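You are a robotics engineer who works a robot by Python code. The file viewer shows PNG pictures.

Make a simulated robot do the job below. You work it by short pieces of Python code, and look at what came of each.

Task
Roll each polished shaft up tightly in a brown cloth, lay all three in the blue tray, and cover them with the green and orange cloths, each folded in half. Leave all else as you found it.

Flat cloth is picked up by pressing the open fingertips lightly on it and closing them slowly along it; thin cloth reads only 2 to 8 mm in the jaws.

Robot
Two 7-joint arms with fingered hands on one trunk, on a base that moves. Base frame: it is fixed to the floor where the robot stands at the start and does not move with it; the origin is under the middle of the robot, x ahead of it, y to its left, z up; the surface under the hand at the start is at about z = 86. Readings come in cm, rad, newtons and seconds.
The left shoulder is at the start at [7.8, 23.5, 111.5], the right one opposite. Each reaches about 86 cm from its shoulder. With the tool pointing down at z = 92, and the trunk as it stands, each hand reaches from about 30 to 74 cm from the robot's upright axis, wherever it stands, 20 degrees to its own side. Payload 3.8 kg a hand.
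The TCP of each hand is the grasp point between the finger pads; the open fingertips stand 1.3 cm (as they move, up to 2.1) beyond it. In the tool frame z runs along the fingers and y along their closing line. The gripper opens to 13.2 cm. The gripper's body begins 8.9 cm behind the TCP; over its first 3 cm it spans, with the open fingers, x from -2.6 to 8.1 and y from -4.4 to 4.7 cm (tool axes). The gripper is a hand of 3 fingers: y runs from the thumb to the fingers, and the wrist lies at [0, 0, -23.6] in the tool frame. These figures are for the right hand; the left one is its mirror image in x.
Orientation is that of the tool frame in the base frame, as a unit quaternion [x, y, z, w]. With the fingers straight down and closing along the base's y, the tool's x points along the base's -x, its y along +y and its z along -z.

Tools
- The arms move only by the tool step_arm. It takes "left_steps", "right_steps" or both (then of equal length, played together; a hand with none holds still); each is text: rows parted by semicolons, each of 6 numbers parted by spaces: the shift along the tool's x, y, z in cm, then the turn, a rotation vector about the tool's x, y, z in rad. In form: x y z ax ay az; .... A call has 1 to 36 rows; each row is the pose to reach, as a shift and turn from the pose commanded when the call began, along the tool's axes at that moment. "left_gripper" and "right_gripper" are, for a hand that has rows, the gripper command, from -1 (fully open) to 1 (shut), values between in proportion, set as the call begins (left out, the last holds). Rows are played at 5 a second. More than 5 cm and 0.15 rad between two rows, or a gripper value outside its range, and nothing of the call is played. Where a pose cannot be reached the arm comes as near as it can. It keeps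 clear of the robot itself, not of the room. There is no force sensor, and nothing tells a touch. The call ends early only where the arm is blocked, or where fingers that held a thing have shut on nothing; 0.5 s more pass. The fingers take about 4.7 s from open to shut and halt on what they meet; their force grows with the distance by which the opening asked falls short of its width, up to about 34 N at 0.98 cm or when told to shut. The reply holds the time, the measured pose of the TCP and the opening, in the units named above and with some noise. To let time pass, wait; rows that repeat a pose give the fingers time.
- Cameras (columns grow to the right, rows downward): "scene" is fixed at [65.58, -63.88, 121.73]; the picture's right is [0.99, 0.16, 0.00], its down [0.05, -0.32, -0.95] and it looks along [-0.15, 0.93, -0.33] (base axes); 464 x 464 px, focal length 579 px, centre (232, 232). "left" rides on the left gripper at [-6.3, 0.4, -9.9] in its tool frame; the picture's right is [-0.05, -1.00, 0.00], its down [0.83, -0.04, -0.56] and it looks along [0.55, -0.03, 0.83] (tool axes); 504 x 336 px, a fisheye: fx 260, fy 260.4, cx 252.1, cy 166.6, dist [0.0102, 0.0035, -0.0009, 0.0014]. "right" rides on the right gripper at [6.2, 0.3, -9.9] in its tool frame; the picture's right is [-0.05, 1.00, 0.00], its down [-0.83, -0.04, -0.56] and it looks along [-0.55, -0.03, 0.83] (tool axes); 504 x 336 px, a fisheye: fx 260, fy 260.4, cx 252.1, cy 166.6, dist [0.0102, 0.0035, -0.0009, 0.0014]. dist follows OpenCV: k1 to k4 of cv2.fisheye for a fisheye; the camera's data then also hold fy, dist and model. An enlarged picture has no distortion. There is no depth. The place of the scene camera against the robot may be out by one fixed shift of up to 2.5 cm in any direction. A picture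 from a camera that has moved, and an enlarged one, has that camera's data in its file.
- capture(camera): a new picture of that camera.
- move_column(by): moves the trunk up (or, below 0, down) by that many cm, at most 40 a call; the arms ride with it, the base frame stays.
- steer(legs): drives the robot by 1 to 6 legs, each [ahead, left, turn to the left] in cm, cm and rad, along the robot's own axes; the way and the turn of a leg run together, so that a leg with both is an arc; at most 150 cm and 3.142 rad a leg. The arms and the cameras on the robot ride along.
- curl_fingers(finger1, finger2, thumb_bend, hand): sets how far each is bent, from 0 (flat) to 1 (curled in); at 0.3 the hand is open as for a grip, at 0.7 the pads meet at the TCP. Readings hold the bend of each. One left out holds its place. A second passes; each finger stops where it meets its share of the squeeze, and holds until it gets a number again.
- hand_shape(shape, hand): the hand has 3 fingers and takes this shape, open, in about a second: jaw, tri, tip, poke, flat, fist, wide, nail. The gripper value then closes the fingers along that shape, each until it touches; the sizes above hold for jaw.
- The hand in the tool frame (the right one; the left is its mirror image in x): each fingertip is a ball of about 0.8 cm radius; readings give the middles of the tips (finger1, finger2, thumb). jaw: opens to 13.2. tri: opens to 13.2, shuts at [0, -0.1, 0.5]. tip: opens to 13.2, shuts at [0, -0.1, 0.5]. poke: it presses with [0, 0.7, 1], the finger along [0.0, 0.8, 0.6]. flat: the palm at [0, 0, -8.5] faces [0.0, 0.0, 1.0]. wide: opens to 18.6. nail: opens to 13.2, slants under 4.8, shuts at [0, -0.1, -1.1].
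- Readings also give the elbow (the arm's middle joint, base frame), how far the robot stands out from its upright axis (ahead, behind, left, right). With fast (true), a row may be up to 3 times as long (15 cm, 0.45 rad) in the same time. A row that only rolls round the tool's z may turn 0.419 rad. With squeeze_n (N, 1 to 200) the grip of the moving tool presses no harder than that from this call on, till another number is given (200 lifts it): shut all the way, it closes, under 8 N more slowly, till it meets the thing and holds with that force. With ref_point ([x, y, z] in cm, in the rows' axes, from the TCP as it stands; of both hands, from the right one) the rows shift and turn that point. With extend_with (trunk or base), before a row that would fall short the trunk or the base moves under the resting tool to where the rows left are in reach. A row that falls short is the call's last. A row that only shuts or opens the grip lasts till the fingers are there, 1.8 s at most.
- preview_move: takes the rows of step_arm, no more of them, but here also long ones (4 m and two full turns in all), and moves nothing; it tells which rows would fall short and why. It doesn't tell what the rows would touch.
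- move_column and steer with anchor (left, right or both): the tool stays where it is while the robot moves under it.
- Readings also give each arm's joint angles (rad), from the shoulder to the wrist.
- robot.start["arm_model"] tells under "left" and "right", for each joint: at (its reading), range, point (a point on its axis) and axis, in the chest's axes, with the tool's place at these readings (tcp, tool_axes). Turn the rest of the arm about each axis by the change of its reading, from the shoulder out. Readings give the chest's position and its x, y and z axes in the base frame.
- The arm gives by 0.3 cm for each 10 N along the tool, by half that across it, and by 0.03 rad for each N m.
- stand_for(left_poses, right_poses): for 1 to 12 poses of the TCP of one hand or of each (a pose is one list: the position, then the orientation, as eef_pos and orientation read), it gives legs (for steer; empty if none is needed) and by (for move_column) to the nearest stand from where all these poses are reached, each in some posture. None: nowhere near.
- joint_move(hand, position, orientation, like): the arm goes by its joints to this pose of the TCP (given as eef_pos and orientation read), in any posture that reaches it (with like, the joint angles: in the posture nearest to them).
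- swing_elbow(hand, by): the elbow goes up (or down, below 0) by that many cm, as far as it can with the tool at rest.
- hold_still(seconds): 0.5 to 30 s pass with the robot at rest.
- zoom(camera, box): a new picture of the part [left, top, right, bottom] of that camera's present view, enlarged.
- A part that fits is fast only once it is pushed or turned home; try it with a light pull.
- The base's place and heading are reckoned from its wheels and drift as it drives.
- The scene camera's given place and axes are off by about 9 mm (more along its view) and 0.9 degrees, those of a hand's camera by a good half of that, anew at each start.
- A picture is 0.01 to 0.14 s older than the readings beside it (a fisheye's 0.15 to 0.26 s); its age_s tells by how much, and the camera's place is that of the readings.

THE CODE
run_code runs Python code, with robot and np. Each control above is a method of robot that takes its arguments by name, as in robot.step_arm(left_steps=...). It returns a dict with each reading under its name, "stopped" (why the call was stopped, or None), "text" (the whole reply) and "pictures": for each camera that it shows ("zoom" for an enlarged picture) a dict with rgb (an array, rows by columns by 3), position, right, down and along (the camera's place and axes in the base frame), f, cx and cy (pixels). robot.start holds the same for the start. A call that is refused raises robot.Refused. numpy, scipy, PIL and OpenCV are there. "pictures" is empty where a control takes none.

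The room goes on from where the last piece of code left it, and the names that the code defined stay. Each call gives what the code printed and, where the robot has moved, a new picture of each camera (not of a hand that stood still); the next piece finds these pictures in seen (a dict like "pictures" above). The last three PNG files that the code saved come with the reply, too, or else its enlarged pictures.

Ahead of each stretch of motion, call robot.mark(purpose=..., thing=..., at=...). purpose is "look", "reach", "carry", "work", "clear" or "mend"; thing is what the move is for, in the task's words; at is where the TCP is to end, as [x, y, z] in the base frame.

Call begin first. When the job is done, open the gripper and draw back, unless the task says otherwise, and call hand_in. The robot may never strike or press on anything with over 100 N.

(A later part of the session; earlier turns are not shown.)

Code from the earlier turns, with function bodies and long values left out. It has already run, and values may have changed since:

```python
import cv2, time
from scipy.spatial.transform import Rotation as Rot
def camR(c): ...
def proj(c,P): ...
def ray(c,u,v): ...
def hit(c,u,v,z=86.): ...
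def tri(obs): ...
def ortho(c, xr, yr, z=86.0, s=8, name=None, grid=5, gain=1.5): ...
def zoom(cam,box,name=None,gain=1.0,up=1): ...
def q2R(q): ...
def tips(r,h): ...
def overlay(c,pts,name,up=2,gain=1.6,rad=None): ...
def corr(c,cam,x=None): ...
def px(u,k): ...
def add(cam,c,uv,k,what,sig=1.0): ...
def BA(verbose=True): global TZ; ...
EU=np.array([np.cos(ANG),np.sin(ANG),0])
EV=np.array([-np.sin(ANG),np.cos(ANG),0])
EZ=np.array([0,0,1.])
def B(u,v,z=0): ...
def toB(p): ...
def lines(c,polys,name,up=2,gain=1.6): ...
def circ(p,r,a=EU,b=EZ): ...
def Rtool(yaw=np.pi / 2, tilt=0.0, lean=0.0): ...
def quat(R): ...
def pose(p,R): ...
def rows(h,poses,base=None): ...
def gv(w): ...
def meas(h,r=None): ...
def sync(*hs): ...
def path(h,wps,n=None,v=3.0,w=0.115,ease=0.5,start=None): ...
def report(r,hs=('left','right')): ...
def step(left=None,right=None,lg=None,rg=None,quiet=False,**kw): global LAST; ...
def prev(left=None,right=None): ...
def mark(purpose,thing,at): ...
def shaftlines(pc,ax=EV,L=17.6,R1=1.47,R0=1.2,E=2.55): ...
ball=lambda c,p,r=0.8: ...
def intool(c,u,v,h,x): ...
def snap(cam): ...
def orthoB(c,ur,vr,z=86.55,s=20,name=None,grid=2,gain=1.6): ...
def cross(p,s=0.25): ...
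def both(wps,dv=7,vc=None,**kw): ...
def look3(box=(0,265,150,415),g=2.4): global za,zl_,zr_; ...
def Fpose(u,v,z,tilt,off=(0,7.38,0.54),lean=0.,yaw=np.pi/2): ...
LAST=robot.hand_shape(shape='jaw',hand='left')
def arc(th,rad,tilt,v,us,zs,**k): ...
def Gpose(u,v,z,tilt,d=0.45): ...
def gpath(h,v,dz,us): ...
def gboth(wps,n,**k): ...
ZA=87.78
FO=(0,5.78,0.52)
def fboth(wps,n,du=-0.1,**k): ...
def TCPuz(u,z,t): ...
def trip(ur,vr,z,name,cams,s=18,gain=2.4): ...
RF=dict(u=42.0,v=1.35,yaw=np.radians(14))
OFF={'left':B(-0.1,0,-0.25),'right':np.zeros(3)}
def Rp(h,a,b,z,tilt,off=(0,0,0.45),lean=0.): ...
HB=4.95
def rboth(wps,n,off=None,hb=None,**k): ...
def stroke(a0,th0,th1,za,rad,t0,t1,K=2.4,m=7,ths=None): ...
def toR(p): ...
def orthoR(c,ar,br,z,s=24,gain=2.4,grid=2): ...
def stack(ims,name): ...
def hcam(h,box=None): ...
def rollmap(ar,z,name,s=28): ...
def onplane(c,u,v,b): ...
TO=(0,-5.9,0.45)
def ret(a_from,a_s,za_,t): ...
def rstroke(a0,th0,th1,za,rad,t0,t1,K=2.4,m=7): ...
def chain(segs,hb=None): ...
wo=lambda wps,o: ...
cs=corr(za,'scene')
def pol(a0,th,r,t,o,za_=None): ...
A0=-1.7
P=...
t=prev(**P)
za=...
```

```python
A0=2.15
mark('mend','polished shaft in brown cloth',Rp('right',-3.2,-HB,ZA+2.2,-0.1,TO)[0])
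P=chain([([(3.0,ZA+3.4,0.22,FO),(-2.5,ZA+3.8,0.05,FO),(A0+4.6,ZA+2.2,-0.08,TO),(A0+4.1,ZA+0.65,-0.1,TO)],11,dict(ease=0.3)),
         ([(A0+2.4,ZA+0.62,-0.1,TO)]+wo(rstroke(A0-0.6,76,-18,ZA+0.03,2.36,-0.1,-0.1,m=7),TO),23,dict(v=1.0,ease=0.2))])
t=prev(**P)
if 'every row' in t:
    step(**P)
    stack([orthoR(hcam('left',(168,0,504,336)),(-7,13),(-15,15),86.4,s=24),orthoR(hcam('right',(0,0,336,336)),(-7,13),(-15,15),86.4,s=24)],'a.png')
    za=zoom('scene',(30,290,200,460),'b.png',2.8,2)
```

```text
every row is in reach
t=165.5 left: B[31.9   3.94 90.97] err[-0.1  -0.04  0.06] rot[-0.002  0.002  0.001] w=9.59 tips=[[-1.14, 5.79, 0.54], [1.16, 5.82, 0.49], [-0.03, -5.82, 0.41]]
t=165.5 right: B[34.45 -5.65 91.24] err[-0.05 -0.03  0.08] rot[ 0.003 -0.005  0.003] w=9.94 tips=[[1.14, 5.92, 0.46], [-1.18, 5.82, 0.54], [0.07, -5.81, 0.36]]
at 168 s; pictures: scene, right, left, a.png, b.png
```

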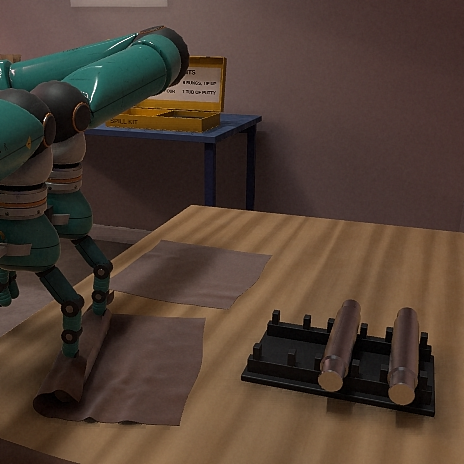

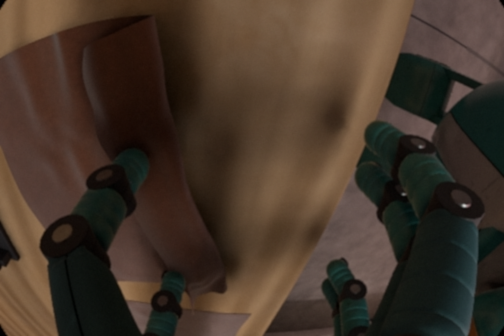

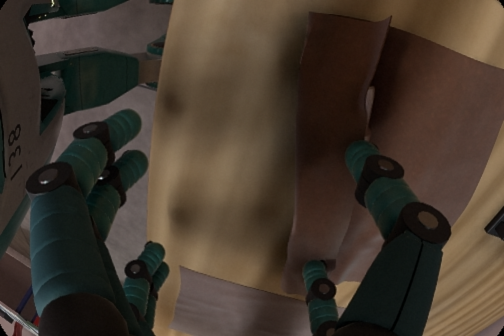

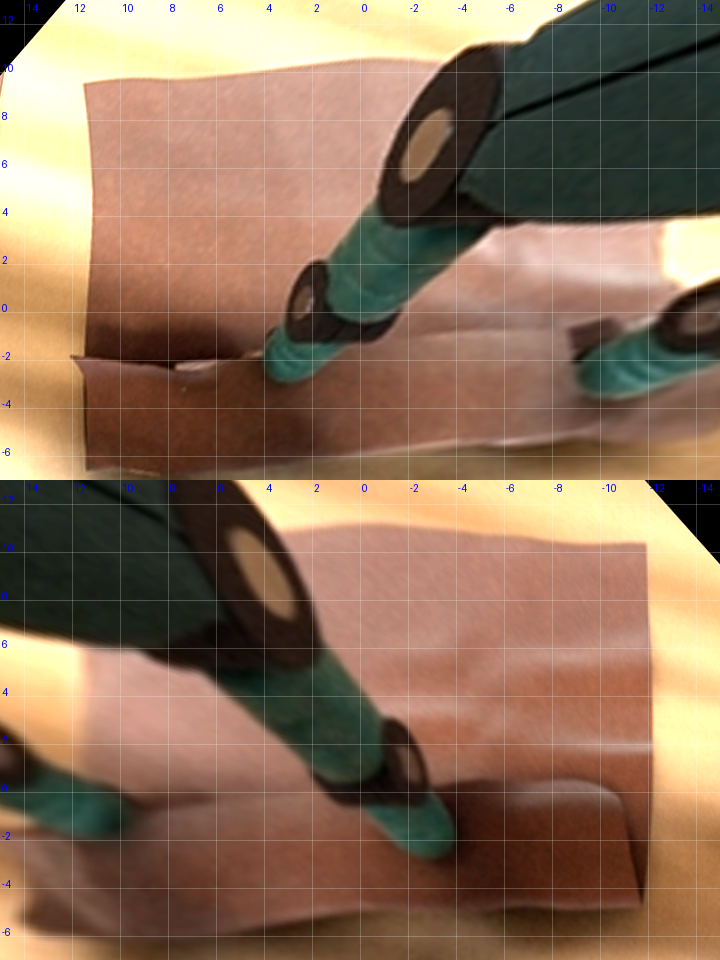

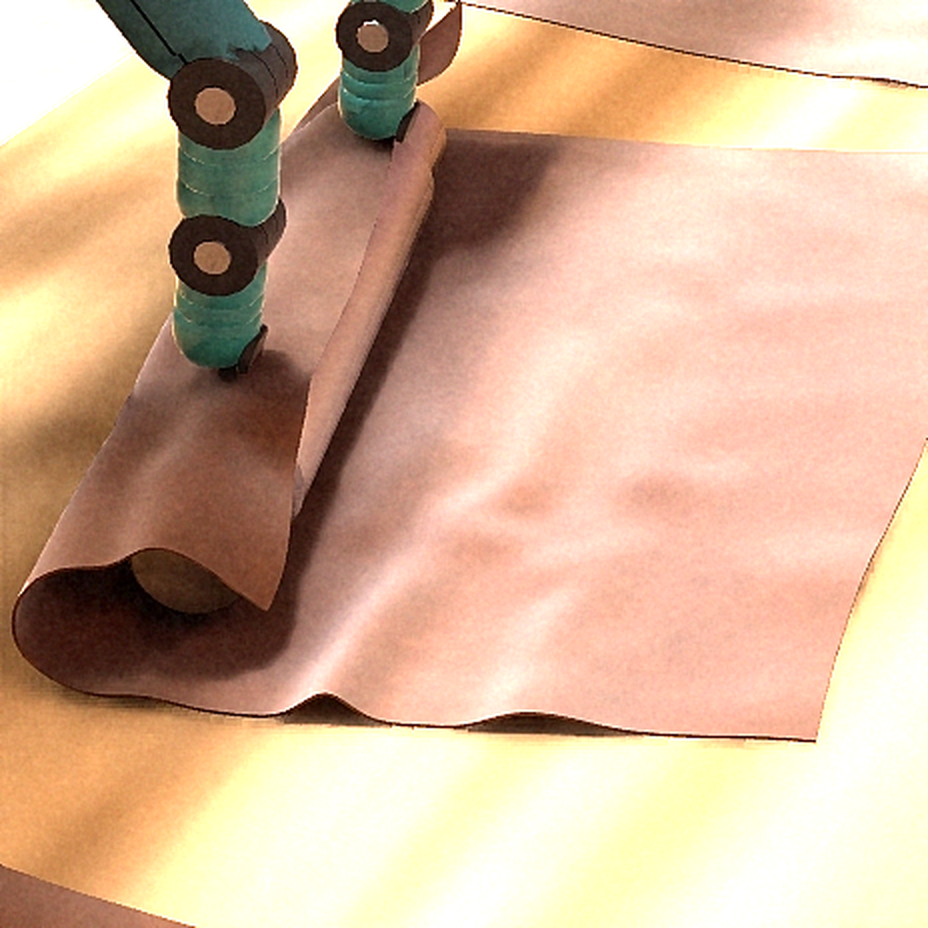

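```python
cs=corr(za,'scene')
print('right end',toR(hit(cs,186/2,559/2,87.95)))
zb=zoom('scene',(80,285,140,345),'b.png',3.0,2); cb=corr(zb,'scene')
def tangent_center(c,u,v,b,sgn,R=1.47,zc=87.85):
    # a ray grazing the cylinder (axis along b at height zc): gives the axis' a
    o=toR(c['position']); d=toR(c['position']+ray(c,u,v))-o
    t=(zc-o[2])/d[2]; a=o[0]+t*d[0]; return a-sgn*R*np.hypot(d[0],d[2])/abs(d[2]), o[1]+t*d[1]
for uv in [(322,460),(370,355),(410,260),(432,200)]: print(tangent_center(cs,uv[0]/2,uv[1]/2,0,1,zc=87.95))
rollmap2=lambda ar,z,name,s=26: stack([orthoR(hcam('left',(168,0,504,336)),ar,(-15,15),z,s=s),orthoR(hcam('right',(0,0,336,336)),ar,(-15,15),z,s=s)],name)
rollmap2((-8,4),ZA,'a.png',30)
```

```text
right end [-2.52217913 -9.46505541 87.95      ]
(np.float64(-2.6771206513648194), np.float64(-5.864047379944644))
(np.float64(-2.9200956179560187), np.float64(-1.7991200864243453))
(np.float64(-3.245176331248651), np.float64(2.317364212761049))
(np.float64(-3.5481241569552537), np.float64(5.163105193571809))
at 171 s; pictures: b.png, a.png
```

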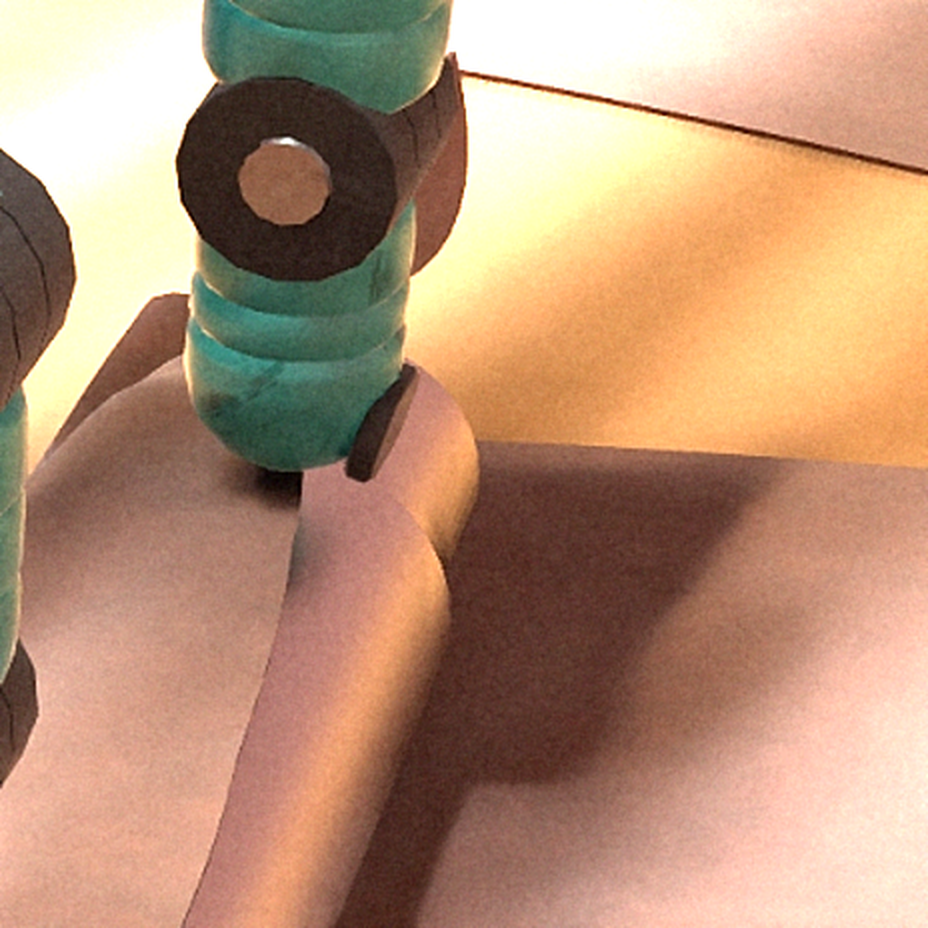

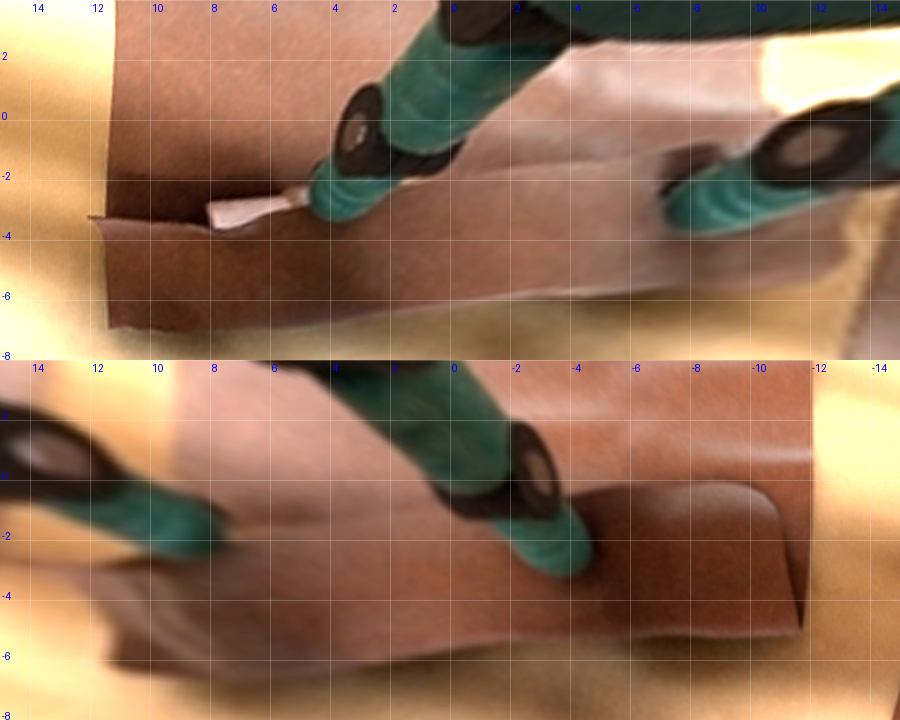

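```python
def moveRF(da,db,dyaw=0.):
    y=RF['yaw']; RF['u']+=da*np.cos(y)-db*np.sin(y); RF['v']+=da*np.sin(y)+db*np.cos(y); RF['yaw']+=dyaw
moveRF(-3.05,-0.3,np.radians(4.2)); print(RF)
def chain2(segs,bl,br):
    P={}
    for h,b in(('left',bl),('right',br)):
        P[h]=[]
        for wps,n,k in segs:
            P[h]+=path(h,[Rp(h,a,b,z,t,o) for a,z,t,o in wps],n=n,start=P[h][-1] if P[h] else None,**k)
    return P
mark('work','brown cloth',Rp('right',0,-5.5,ZA+2.45,0.3,FO)[0])
P=chain2([([(0.3,ZA+3.8,-0.05,TO),(-6.5,ZA+2.2,0.2,FO),(-4.3,ZA+0.0,0.33,FO)],12,dict(v=1.3,ease=0.3)),
         ([pol(0,-85,2.75,0.33,FO),pol(0,-62,2.45,0.33,FO),pol(0,-35,2.42,0.33,FO),pol(0,-8,2.45,0.3,FO),pol(0,12,2.6,0.28,FO)],17,dict(v=1.0,ease=0.3))],6.8,-5.5)
t=prev(**P)
if 'every row' in t:
    step(**P)
    rollmap((-4,16),ZA,'a.png',s=24)
    za=zoom('scene',(30,290,200,460),'b.png',2.8,2)
```

```text
{'u': np.float64(39.11317460353811), 'v': np.float64(0.32104950053821457), 'yaw': np.float64(0.317649923862968)}
every row is in reach
t=177.4 left: B[42.48  8.62 92.2 ] err[-0.06 -0.02  0.03] rot[-0.002 -0.002  0.001] w=9.6 tips=[[-1.14, 5.79, 0.54], [1.16, 5.82, 0.49], [-0.03, -5.82, 0.41]]
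t=177.4 right: B[46.52 -3.04 92.44] err[0.04 0.   0.02] rot[ 0.001 -0.004  0.001] w=9.97 tips=[[1.14, 5.92, 0.46], [-1.18, 5.82, 0.54], [-0.01, -5.96, 0.41]]
at 177 s; pictures: scene, right, left, a.png, b.png
```

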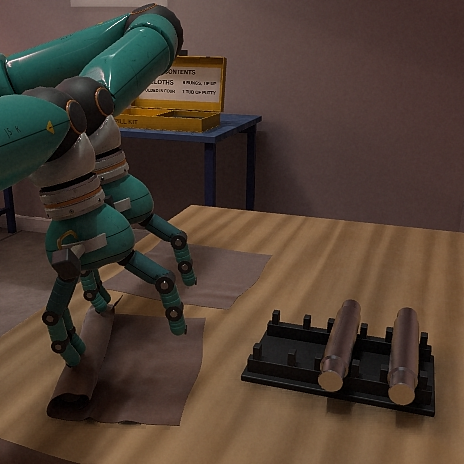

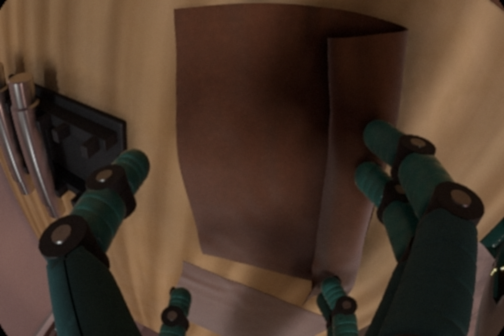

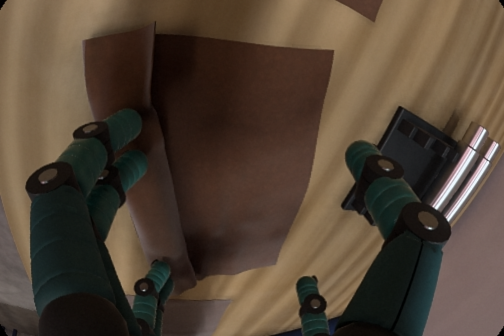

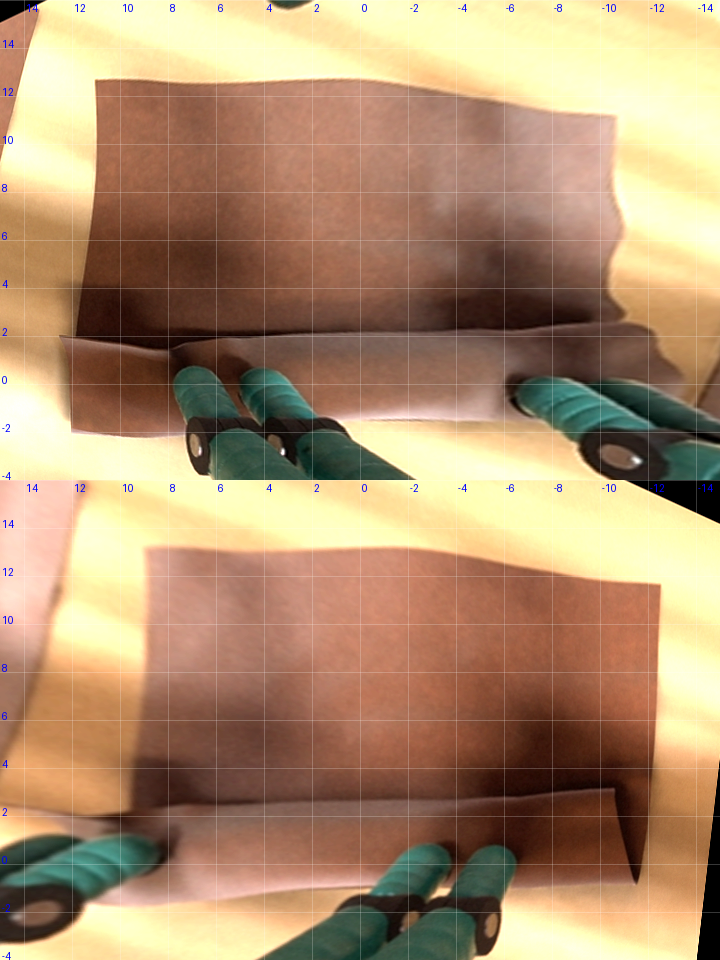

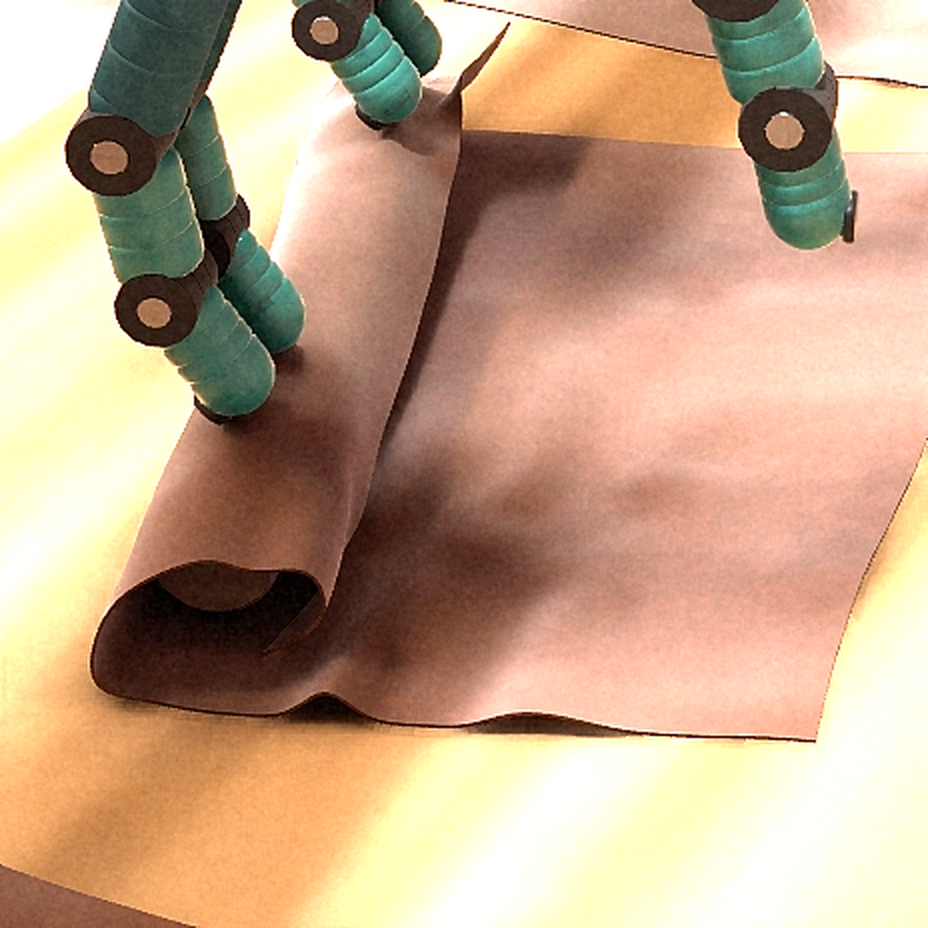

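```python
def edge_along(c,b,a_lo,a_hi,z=86.4,sgn=1):
    # strongest colour step along a at this b
    as_=np.arange(a_lo,a_hi,0.04); Rz=Rot.from_rotvec(RF['yaw']*EZ).as_matrix()
    g=[]
    for db in(-0.3,0,0.3):
        uv=proj(c,B(RF['u'],RF['v'],z)+as_[:,None]*(Rz@EU)+(b+db)*(Rz@EV))
        g.append(cv2.remap(c['rgb'][:,:,1].astype(np.float32),uv[:,0:1].astype(np.float32),uv[:,1:2].astype(np.float32),cv2.INTER_LINEAR)[:,0])
    from scipy.ndimage import gaussian_filter1d
    d=gaussian_filter1d(np.mean(g,0),3,order=1)*sgn
    return as_[np.argmax(d)]
cl,cr=hcam('left'),hcam('right')
for b in(-10,-7,-3,0,3,7,10): print(b,round(edge_along(cl,b,10.5,16),2),round(edge_along(cr,b,10.5,16),2))
eL,eR=edge_along(cl,7,10.5,16),edge_along(cr,-7,10.5,16)
Z0=(0,0,0)
mark('reach','brown cloth',Rp('right',eR-2.5,-7,87.6,0,Z0)[0])
P={h:path(h,[Rp(h,1.5,b,ZA+3.9,0.25,FO),Rp(h,e-3.2,bb,ZA+3.5,0.05,Z0),Rp(h,e-2.5,bb,ZA+1.0,0,Z0)],n=15) for h,e,b,bb in(('left',eL,6.8,7),('right',eR,-5.7,-7))}
t=prev(**P)
step(**P,lg=gv(2.3),rg=gv(2.3))
def footprints():
  for h,nm in(('left','a.png'),('right','b.png')):
    c=corr(zoom(h,(130,20,370,260)),h); T_=tips(LAST,h)
    lines(c,[ball(c,p,0.7) for p in T_]+[cross(np.array([p[0],p[1],86.4+OFF[h][2]])) for p in T_],nm,1.7,2.6)
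footprints()
```

```text
-10 12.22 12.74
-7 12.74 13.26
-3 13.46 14.02
0 13.7 14.3
3 13.58 14.22
7 13.5 14.1
10 13.66 14.3
every row is in reach
t=180.8 left: B[47.23 10.39 88.6 ] err[-0.05 -0.01  0.07] rot[ 0.003  0.003 -0.001] w=2.44 tips=[[-1.12, 1.9, 0.5], [1.27, 1.89, 0.57], [0.01, -2.02, 0.36]]
t=180.8 right: B[51.5  -2.93 88.74] err[-0.02  0.04 -0.04] rot[-0.003 -0.     0.004] w=2.29 tips=[[1.25, 1.85, 0.51], [-1.21, 1.88, 0.52], [-0.02, -2.13, 0.37]]
at 181 s; pictures: scene, right, left, a.png, b.png
```

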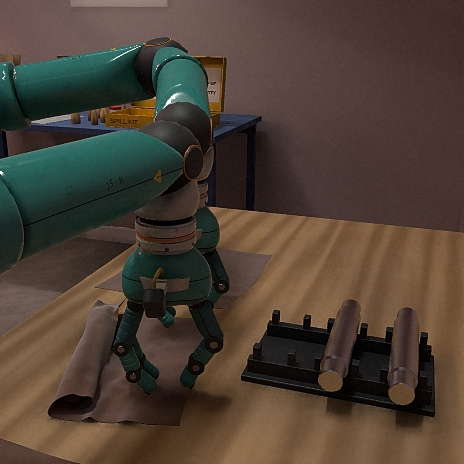

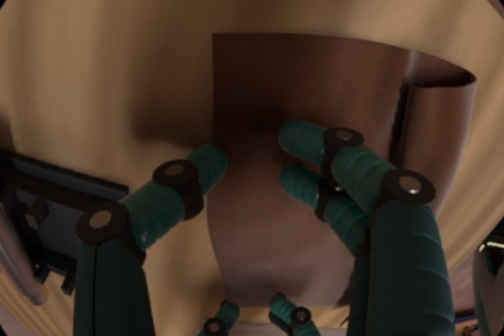

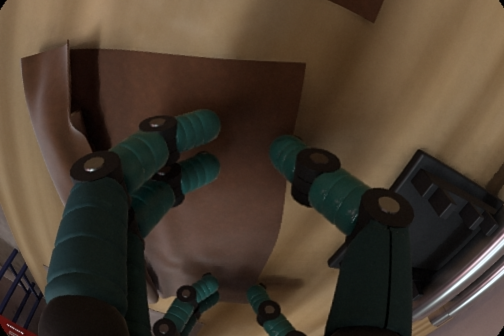

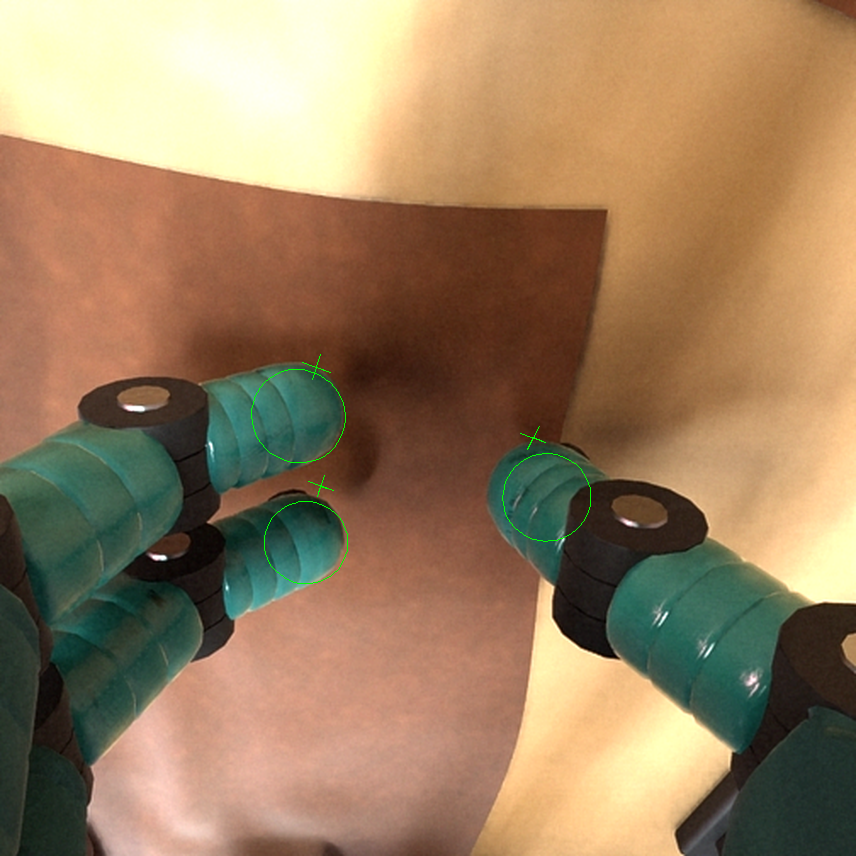

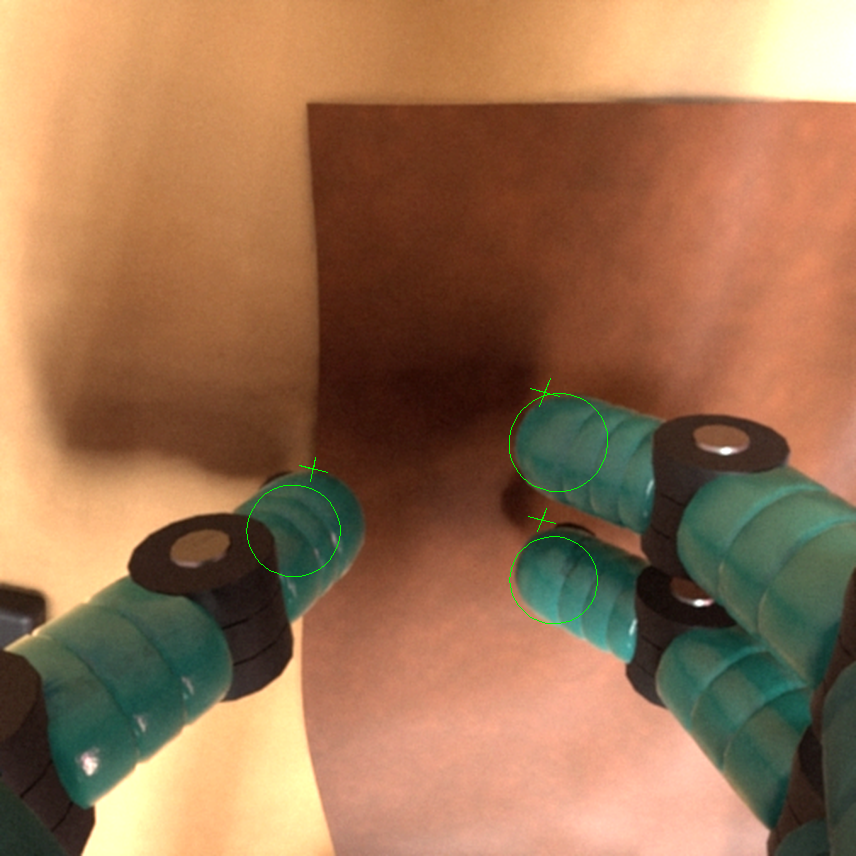

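```python
aL,aR=eL-2.5,eR-2.9
def pinch(aL,aR,bl,br,shift,z=87.53):
    step(left=path('left',[Rp('left',aL,bl,z,0,Z0)],n=4,ease=1),right=path('right',[Rp('right',aR,br,z,0,Z0)],n=4,ease=1))
    step(left=path('left',[Rp('left',aL+shift,bl,z,0,Z0)],n=8,ease=0),right=path('right',[Rp('right',aR+shift,br,z,0,Z0)],n=8,ease=0),lg=1,rg=1,squeeze_n=6)
pinch(aL,aR,7,-7,-0.9)
look3((60,290,215,445))
```

```text
t=182.1 left: B[47.19 10.37 87.36] err[-0.09 -0.04  0.08] rot[ 0.003  0.003 -0.001] w=2.44 tips=[[-1.12, 1.9, 0.5], [1.27, 1.89, 0.57], [0.01, -2.02, 0.36]]
t=182.1 right: B[51.16 -3.04 87.85] err[0.02 0.05 0.32] rot[ 0.    -0.003  0.005] w=2.31 tips=[[1.23, 1.79, 0.46], [-1.25, 1.83, 0.42], [-0.02, -2.13, 0.37]]
t=184.2 left: B[46.31 10.06 87.42] err[-0.11 -0.07  0.14] rot[ 0.     0.    -0.001] w=0.0 tips=[[-1.19, 0.09, 0.48], [1.26, 0.26, 0.62], [0.1, -0.42, 0.37]]
t=184.2 right: B[50.46 -3.23 88.01] err[0.17 0.14 0.48] rot[ 0.004 -0.011  0.005] w=0.0 tips=[[1.2, 0.49, 0.59], [-1.16, 0.43, 0.61], [0.07, -0.74, 0.63]]
at 184 s; pictures: scene, right, left, a.png, b.png, c.png
```

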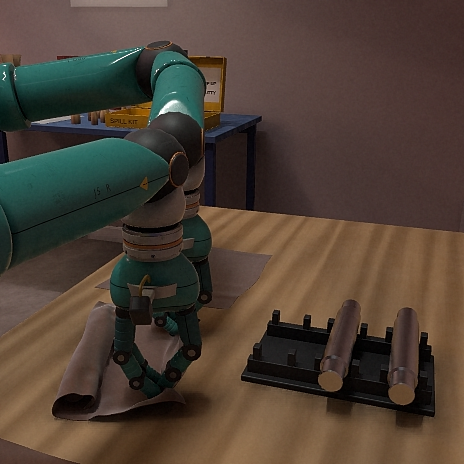

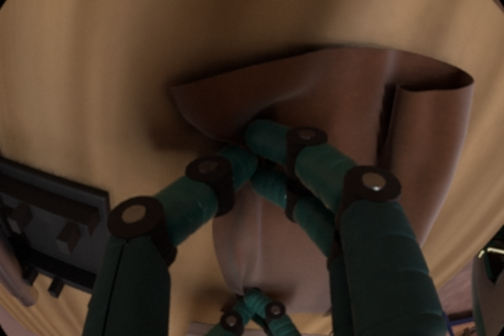

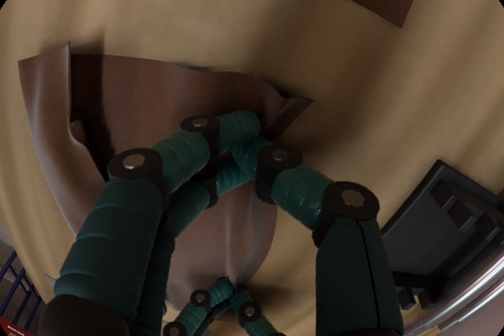

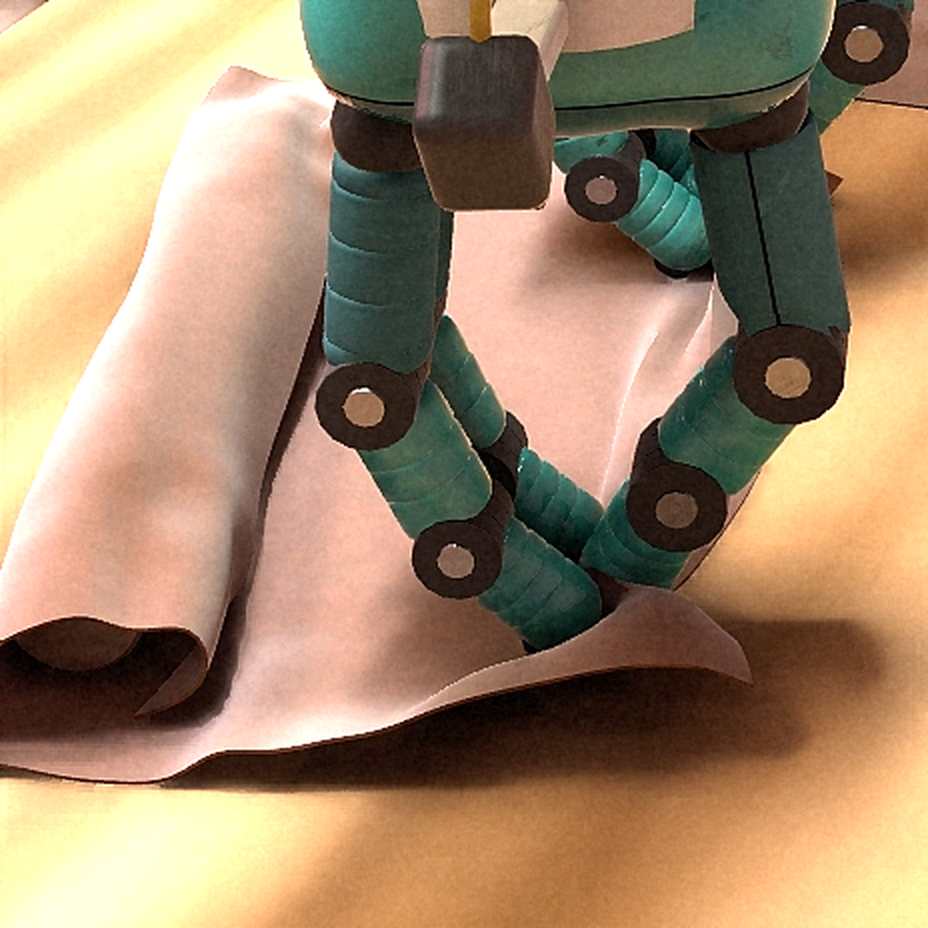

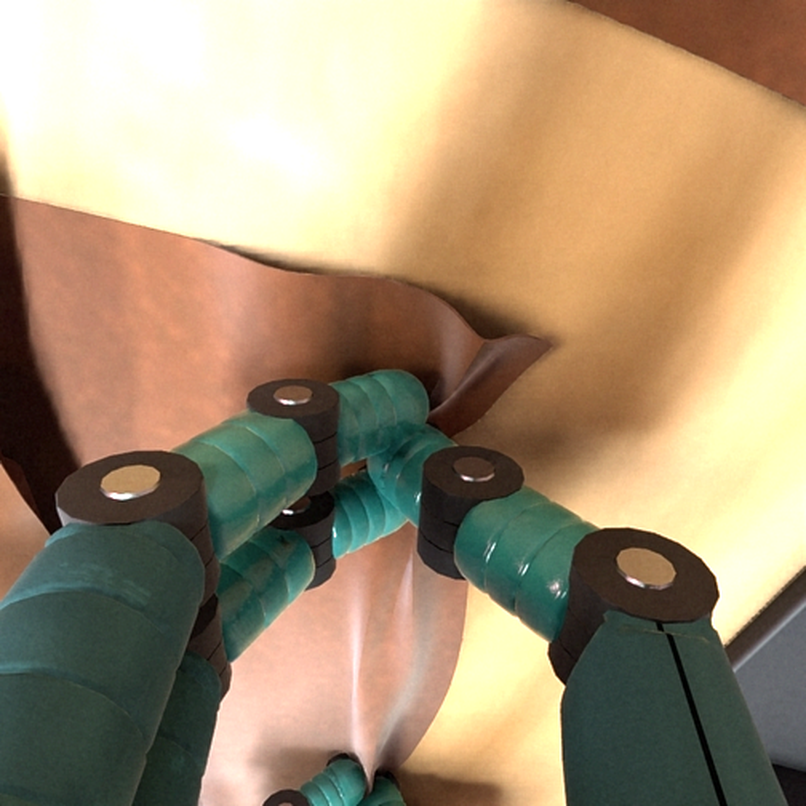

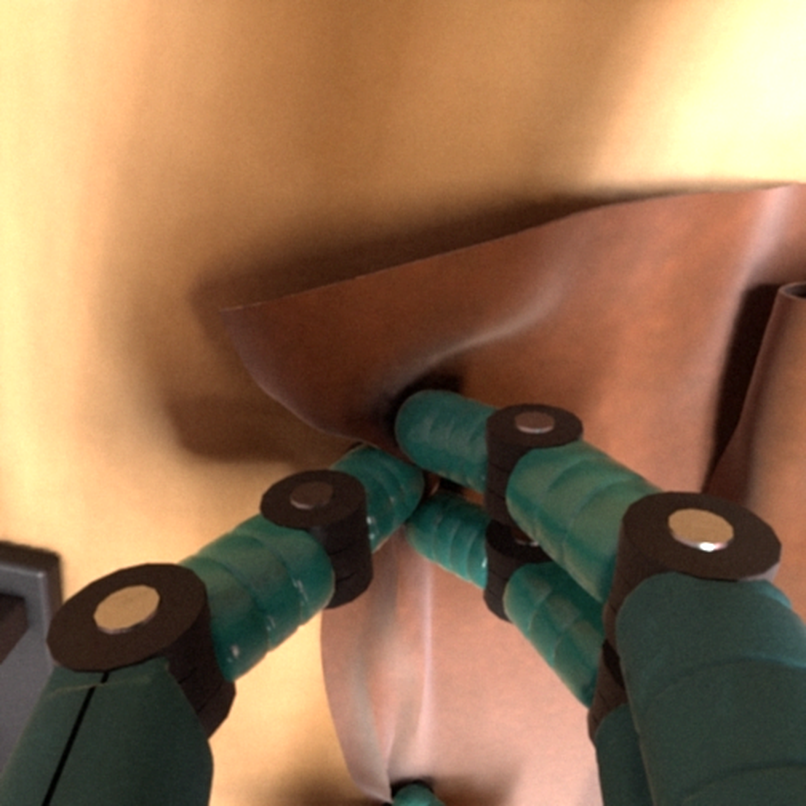

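```python
def invol(a_s,l,al,rho=1.72,sgn=1):
    al=np.radians(al); T=np.array([rho*np.sin(al),-rho*np.cos(al)]); p=T+(l-rho*al)*np.array([np.cos(al),np.sin(al)])
    return a_s+sgn*p[0],ZA+0.1+p[1]
PO=(0,0,0.9)
AS=0.75; lL,lR=aL-0.9-AS+0.3,aR-0.9-AS+0.3
print(lL,lR)
mark('work','brown cloth',Rp('right',-4,-7,ZA+2,0,PO)[0])
def invpath(h,b,l,als,n,**k): return path(h,[Rp(h,*(lambda az:(az[0],b,az[1]))(invol(AS,l+dl,al)),t,PO) for al,dl,t in als],n=n,**k)
als=[(15,-0.1,0),(35,-0.2,0),(55,-0.2,0)]
step(left=invpath('left',7,lL,als,10),right=invpath('right',-7,lR,als,10),squeeze_n=200)
look3((40,270,215,445))
```

```text
9.649999999999936 9.009999999999941
t=186.7 left: B[43.05  9.09 93.96] err[-0.07  0.05  0.03] rot[ 0.003  0.    -0.001] w=0.0 tips=[[-1.18, -0.52, 0.21], [1.25, -0.5, 0.24], [0.0, 0.65, -0.3]]
t=186.7 right: B[47.26 -4.38 93.63] err[ 0.01 -0.01 -0.03] rot[-0.001 -0.004  0.005] w=0.0 tips=[[1.15, 0.37, 0.69], [-1.15, 0.37, 0.45], [-0.03, -0.45, 0.51]]
at 189 s; pictures: scene, right, left, a.png, b.png, c.png
```

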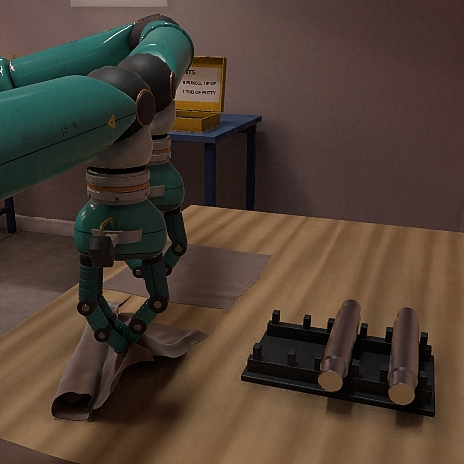

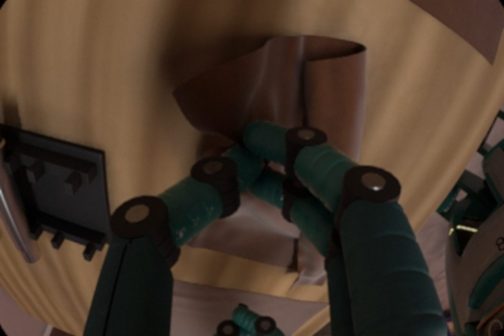

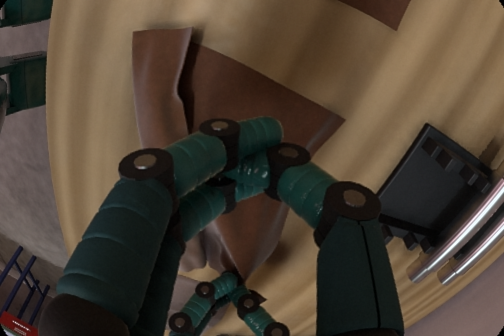

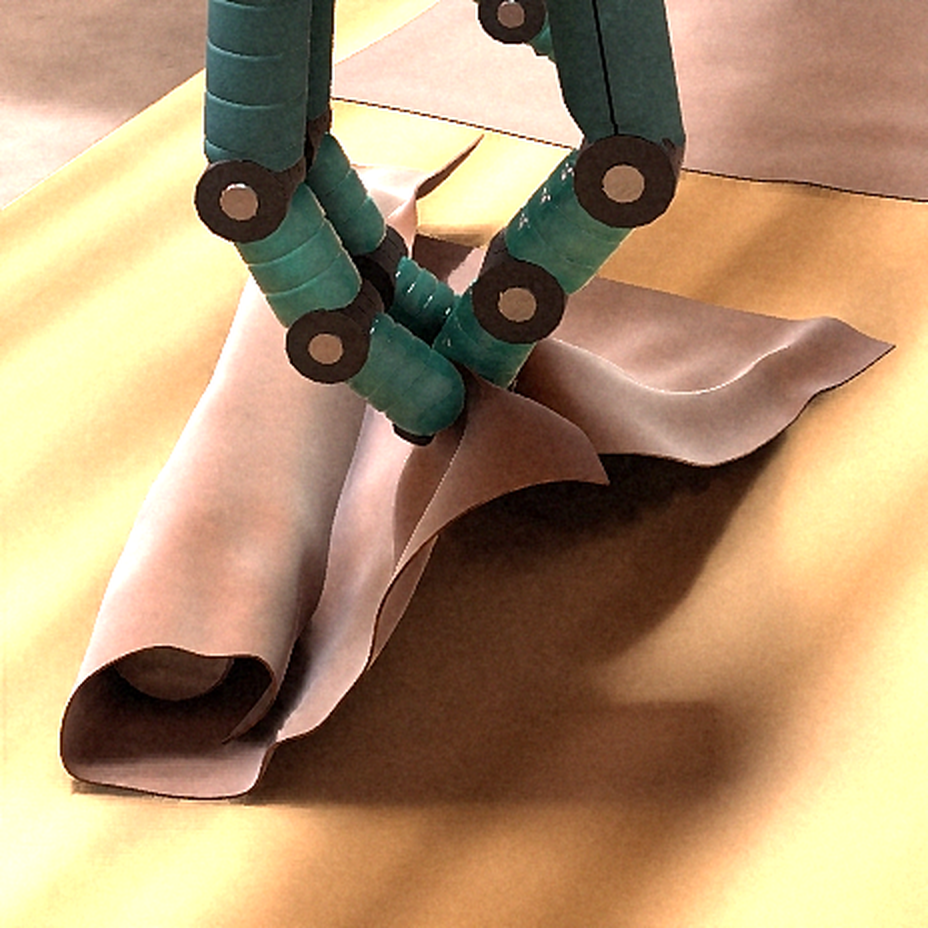

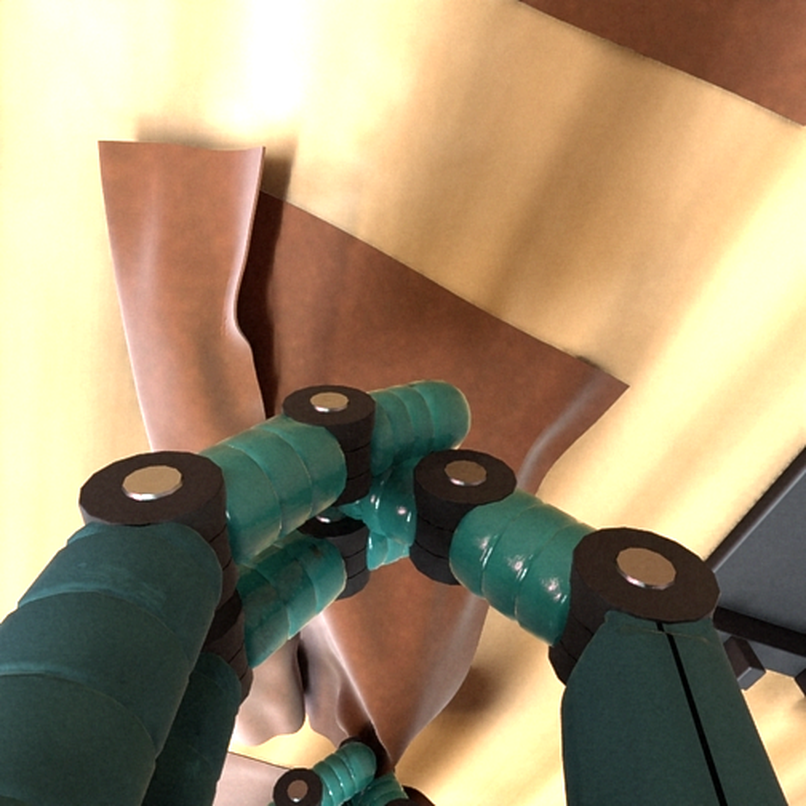

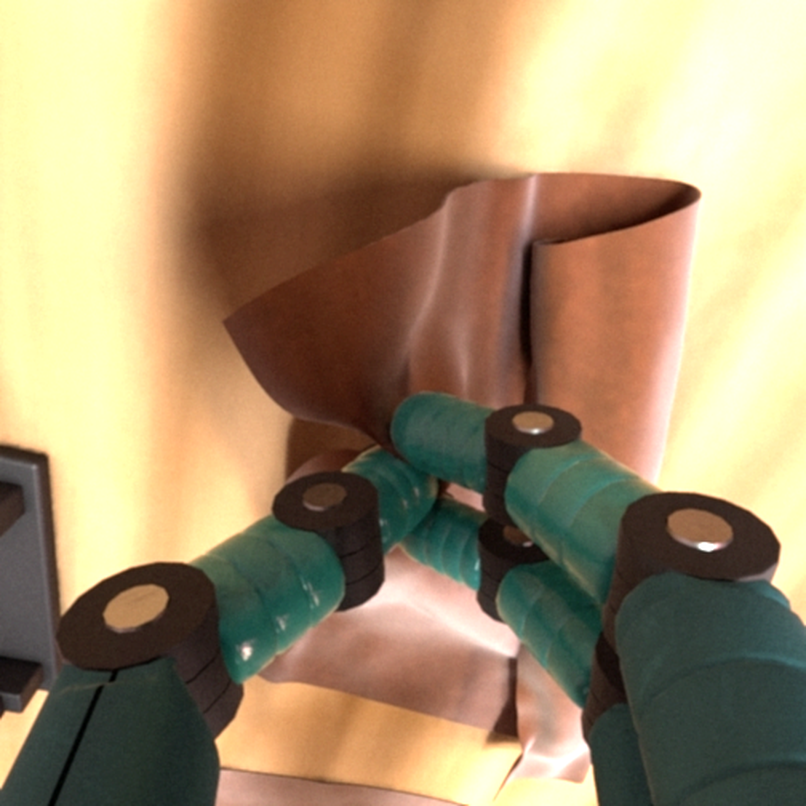

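```python
cl=hcam('left',(84,0,420,336)); cs=corr(zoom('scene',(60,270,230,440)),'scene')
stack([orthoR(cl,(-4,16),(-15,15),86.4,s=24),orthoR(cs,(-4,16),(-15,15),86.53,s=24)],'a.png')
zoom('scene',(120,290,215,385),'b.png',2.4,2);
```

```text
at 192 s; pictures: a.png, b.png
```

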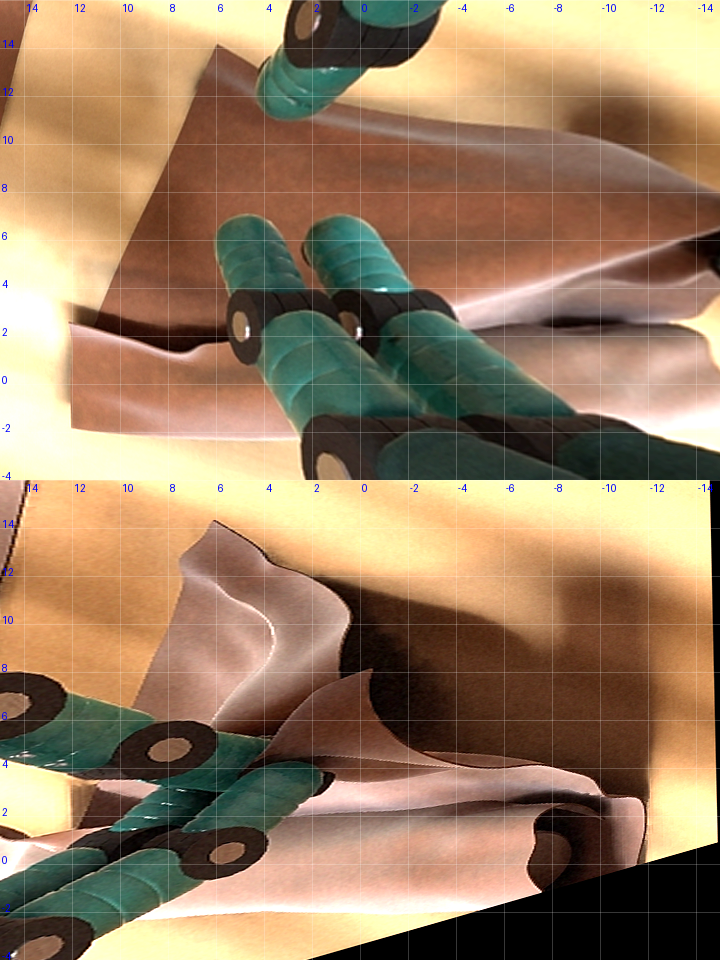

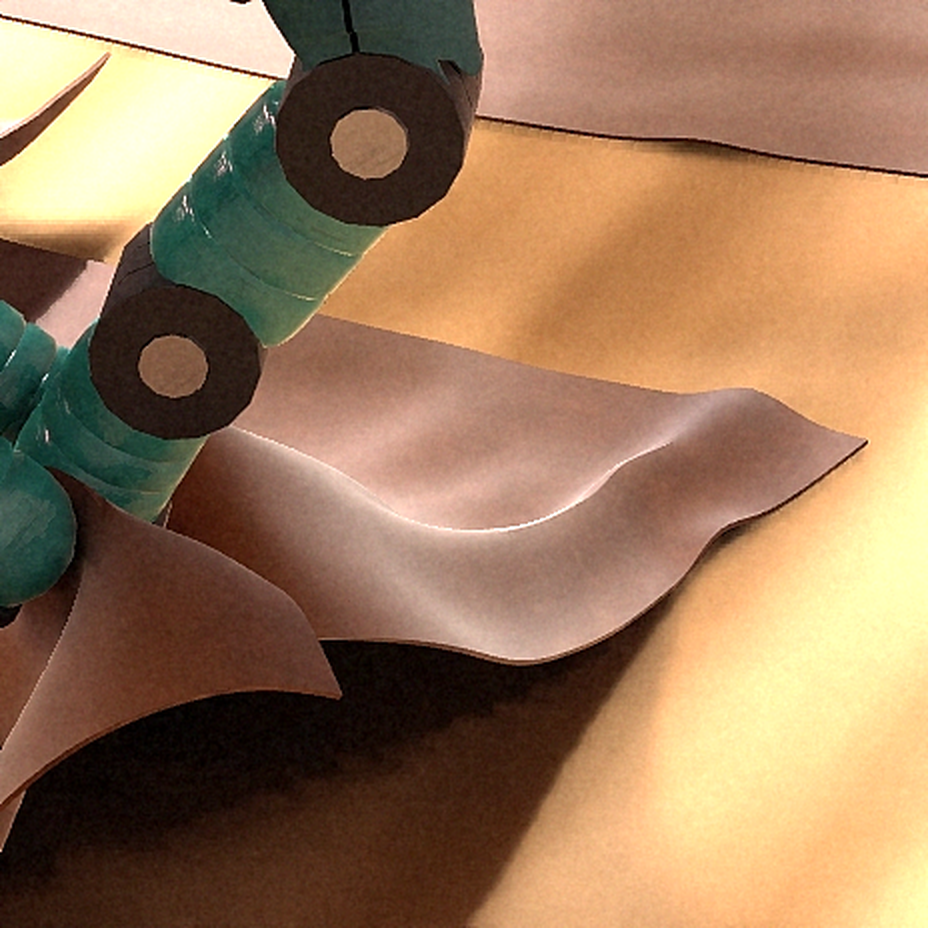

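```python
def Rpy(h,a,b,z,tilt,dyaw,off=Z0):
    p,R=Rp(h,a,b,z,tilt,Z0); R=Rot.from_rotvec(dyaw*EZ).as_matrix()@R; return (p-R@np.array(off),R)
dy=np.radians(-22); ca,cb=10.2,4.4
mark('mend','brown cloth',Rpy('left',ca,cb,87.4,0,dy)[0])
pl_=path('left',[Rpy('left',9.0,5.4,92.0,0,dy*0.7),Rpy('left',ca,cb,89.3,0,dy),Rpy('left',ca,cb,87.3,0,dy)],n=13,ease=0.8)
t=prev(left=pl_)
if 'every row' in t:
    step(left=pl_,lg=gv(3.0))
    step(left=path('left',[Rpy('left',ca-0.8*np.cos(dy),cb-0.8*np.sin(dy),87.3,0,dy)],n=9,ease=0),lg=1,squeeze_n=7)
    step(left=path('left',[Rpy('left',9.2,5.2,89.8,0,dy*0.7)],n=6))
    look3((60,270,225,435))
```

```text
every row is in reach
t=194.9 left: B[47.32  7.63 87.38] err[-0.01 -0.06  0.33] rot[0.    0.    0.002] w=2.92 tips=[[-1.24, 2.33, 0.52], [1.19, 2.34, 0.55], [-0.01, -2.25, 0.4]]
t=198.8 left: B[46.68  7.64 87.44] err[ 0.15 -0.1   0.39] rot[-0.002 -0.004 -0.001] w=0.0 tips=[[-1.24, 0.28, 0.62], [1.22, 0.41, 0.61], [-0.04, -0.81, 0.36]]
t=200.5 left: B[46.07  8.08 89.6 ] err[-0.06 -0.05  0.05] rot[-0.    -0.003 -0.001] w=0.0 tips=[[-1.24, 0.28, 0.62], [1.22, 0.41, 0.61], [-0.04, -0.84, 0.47]]
at 203 s; pictures: scene, left, a.png, b.png, c.png
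```

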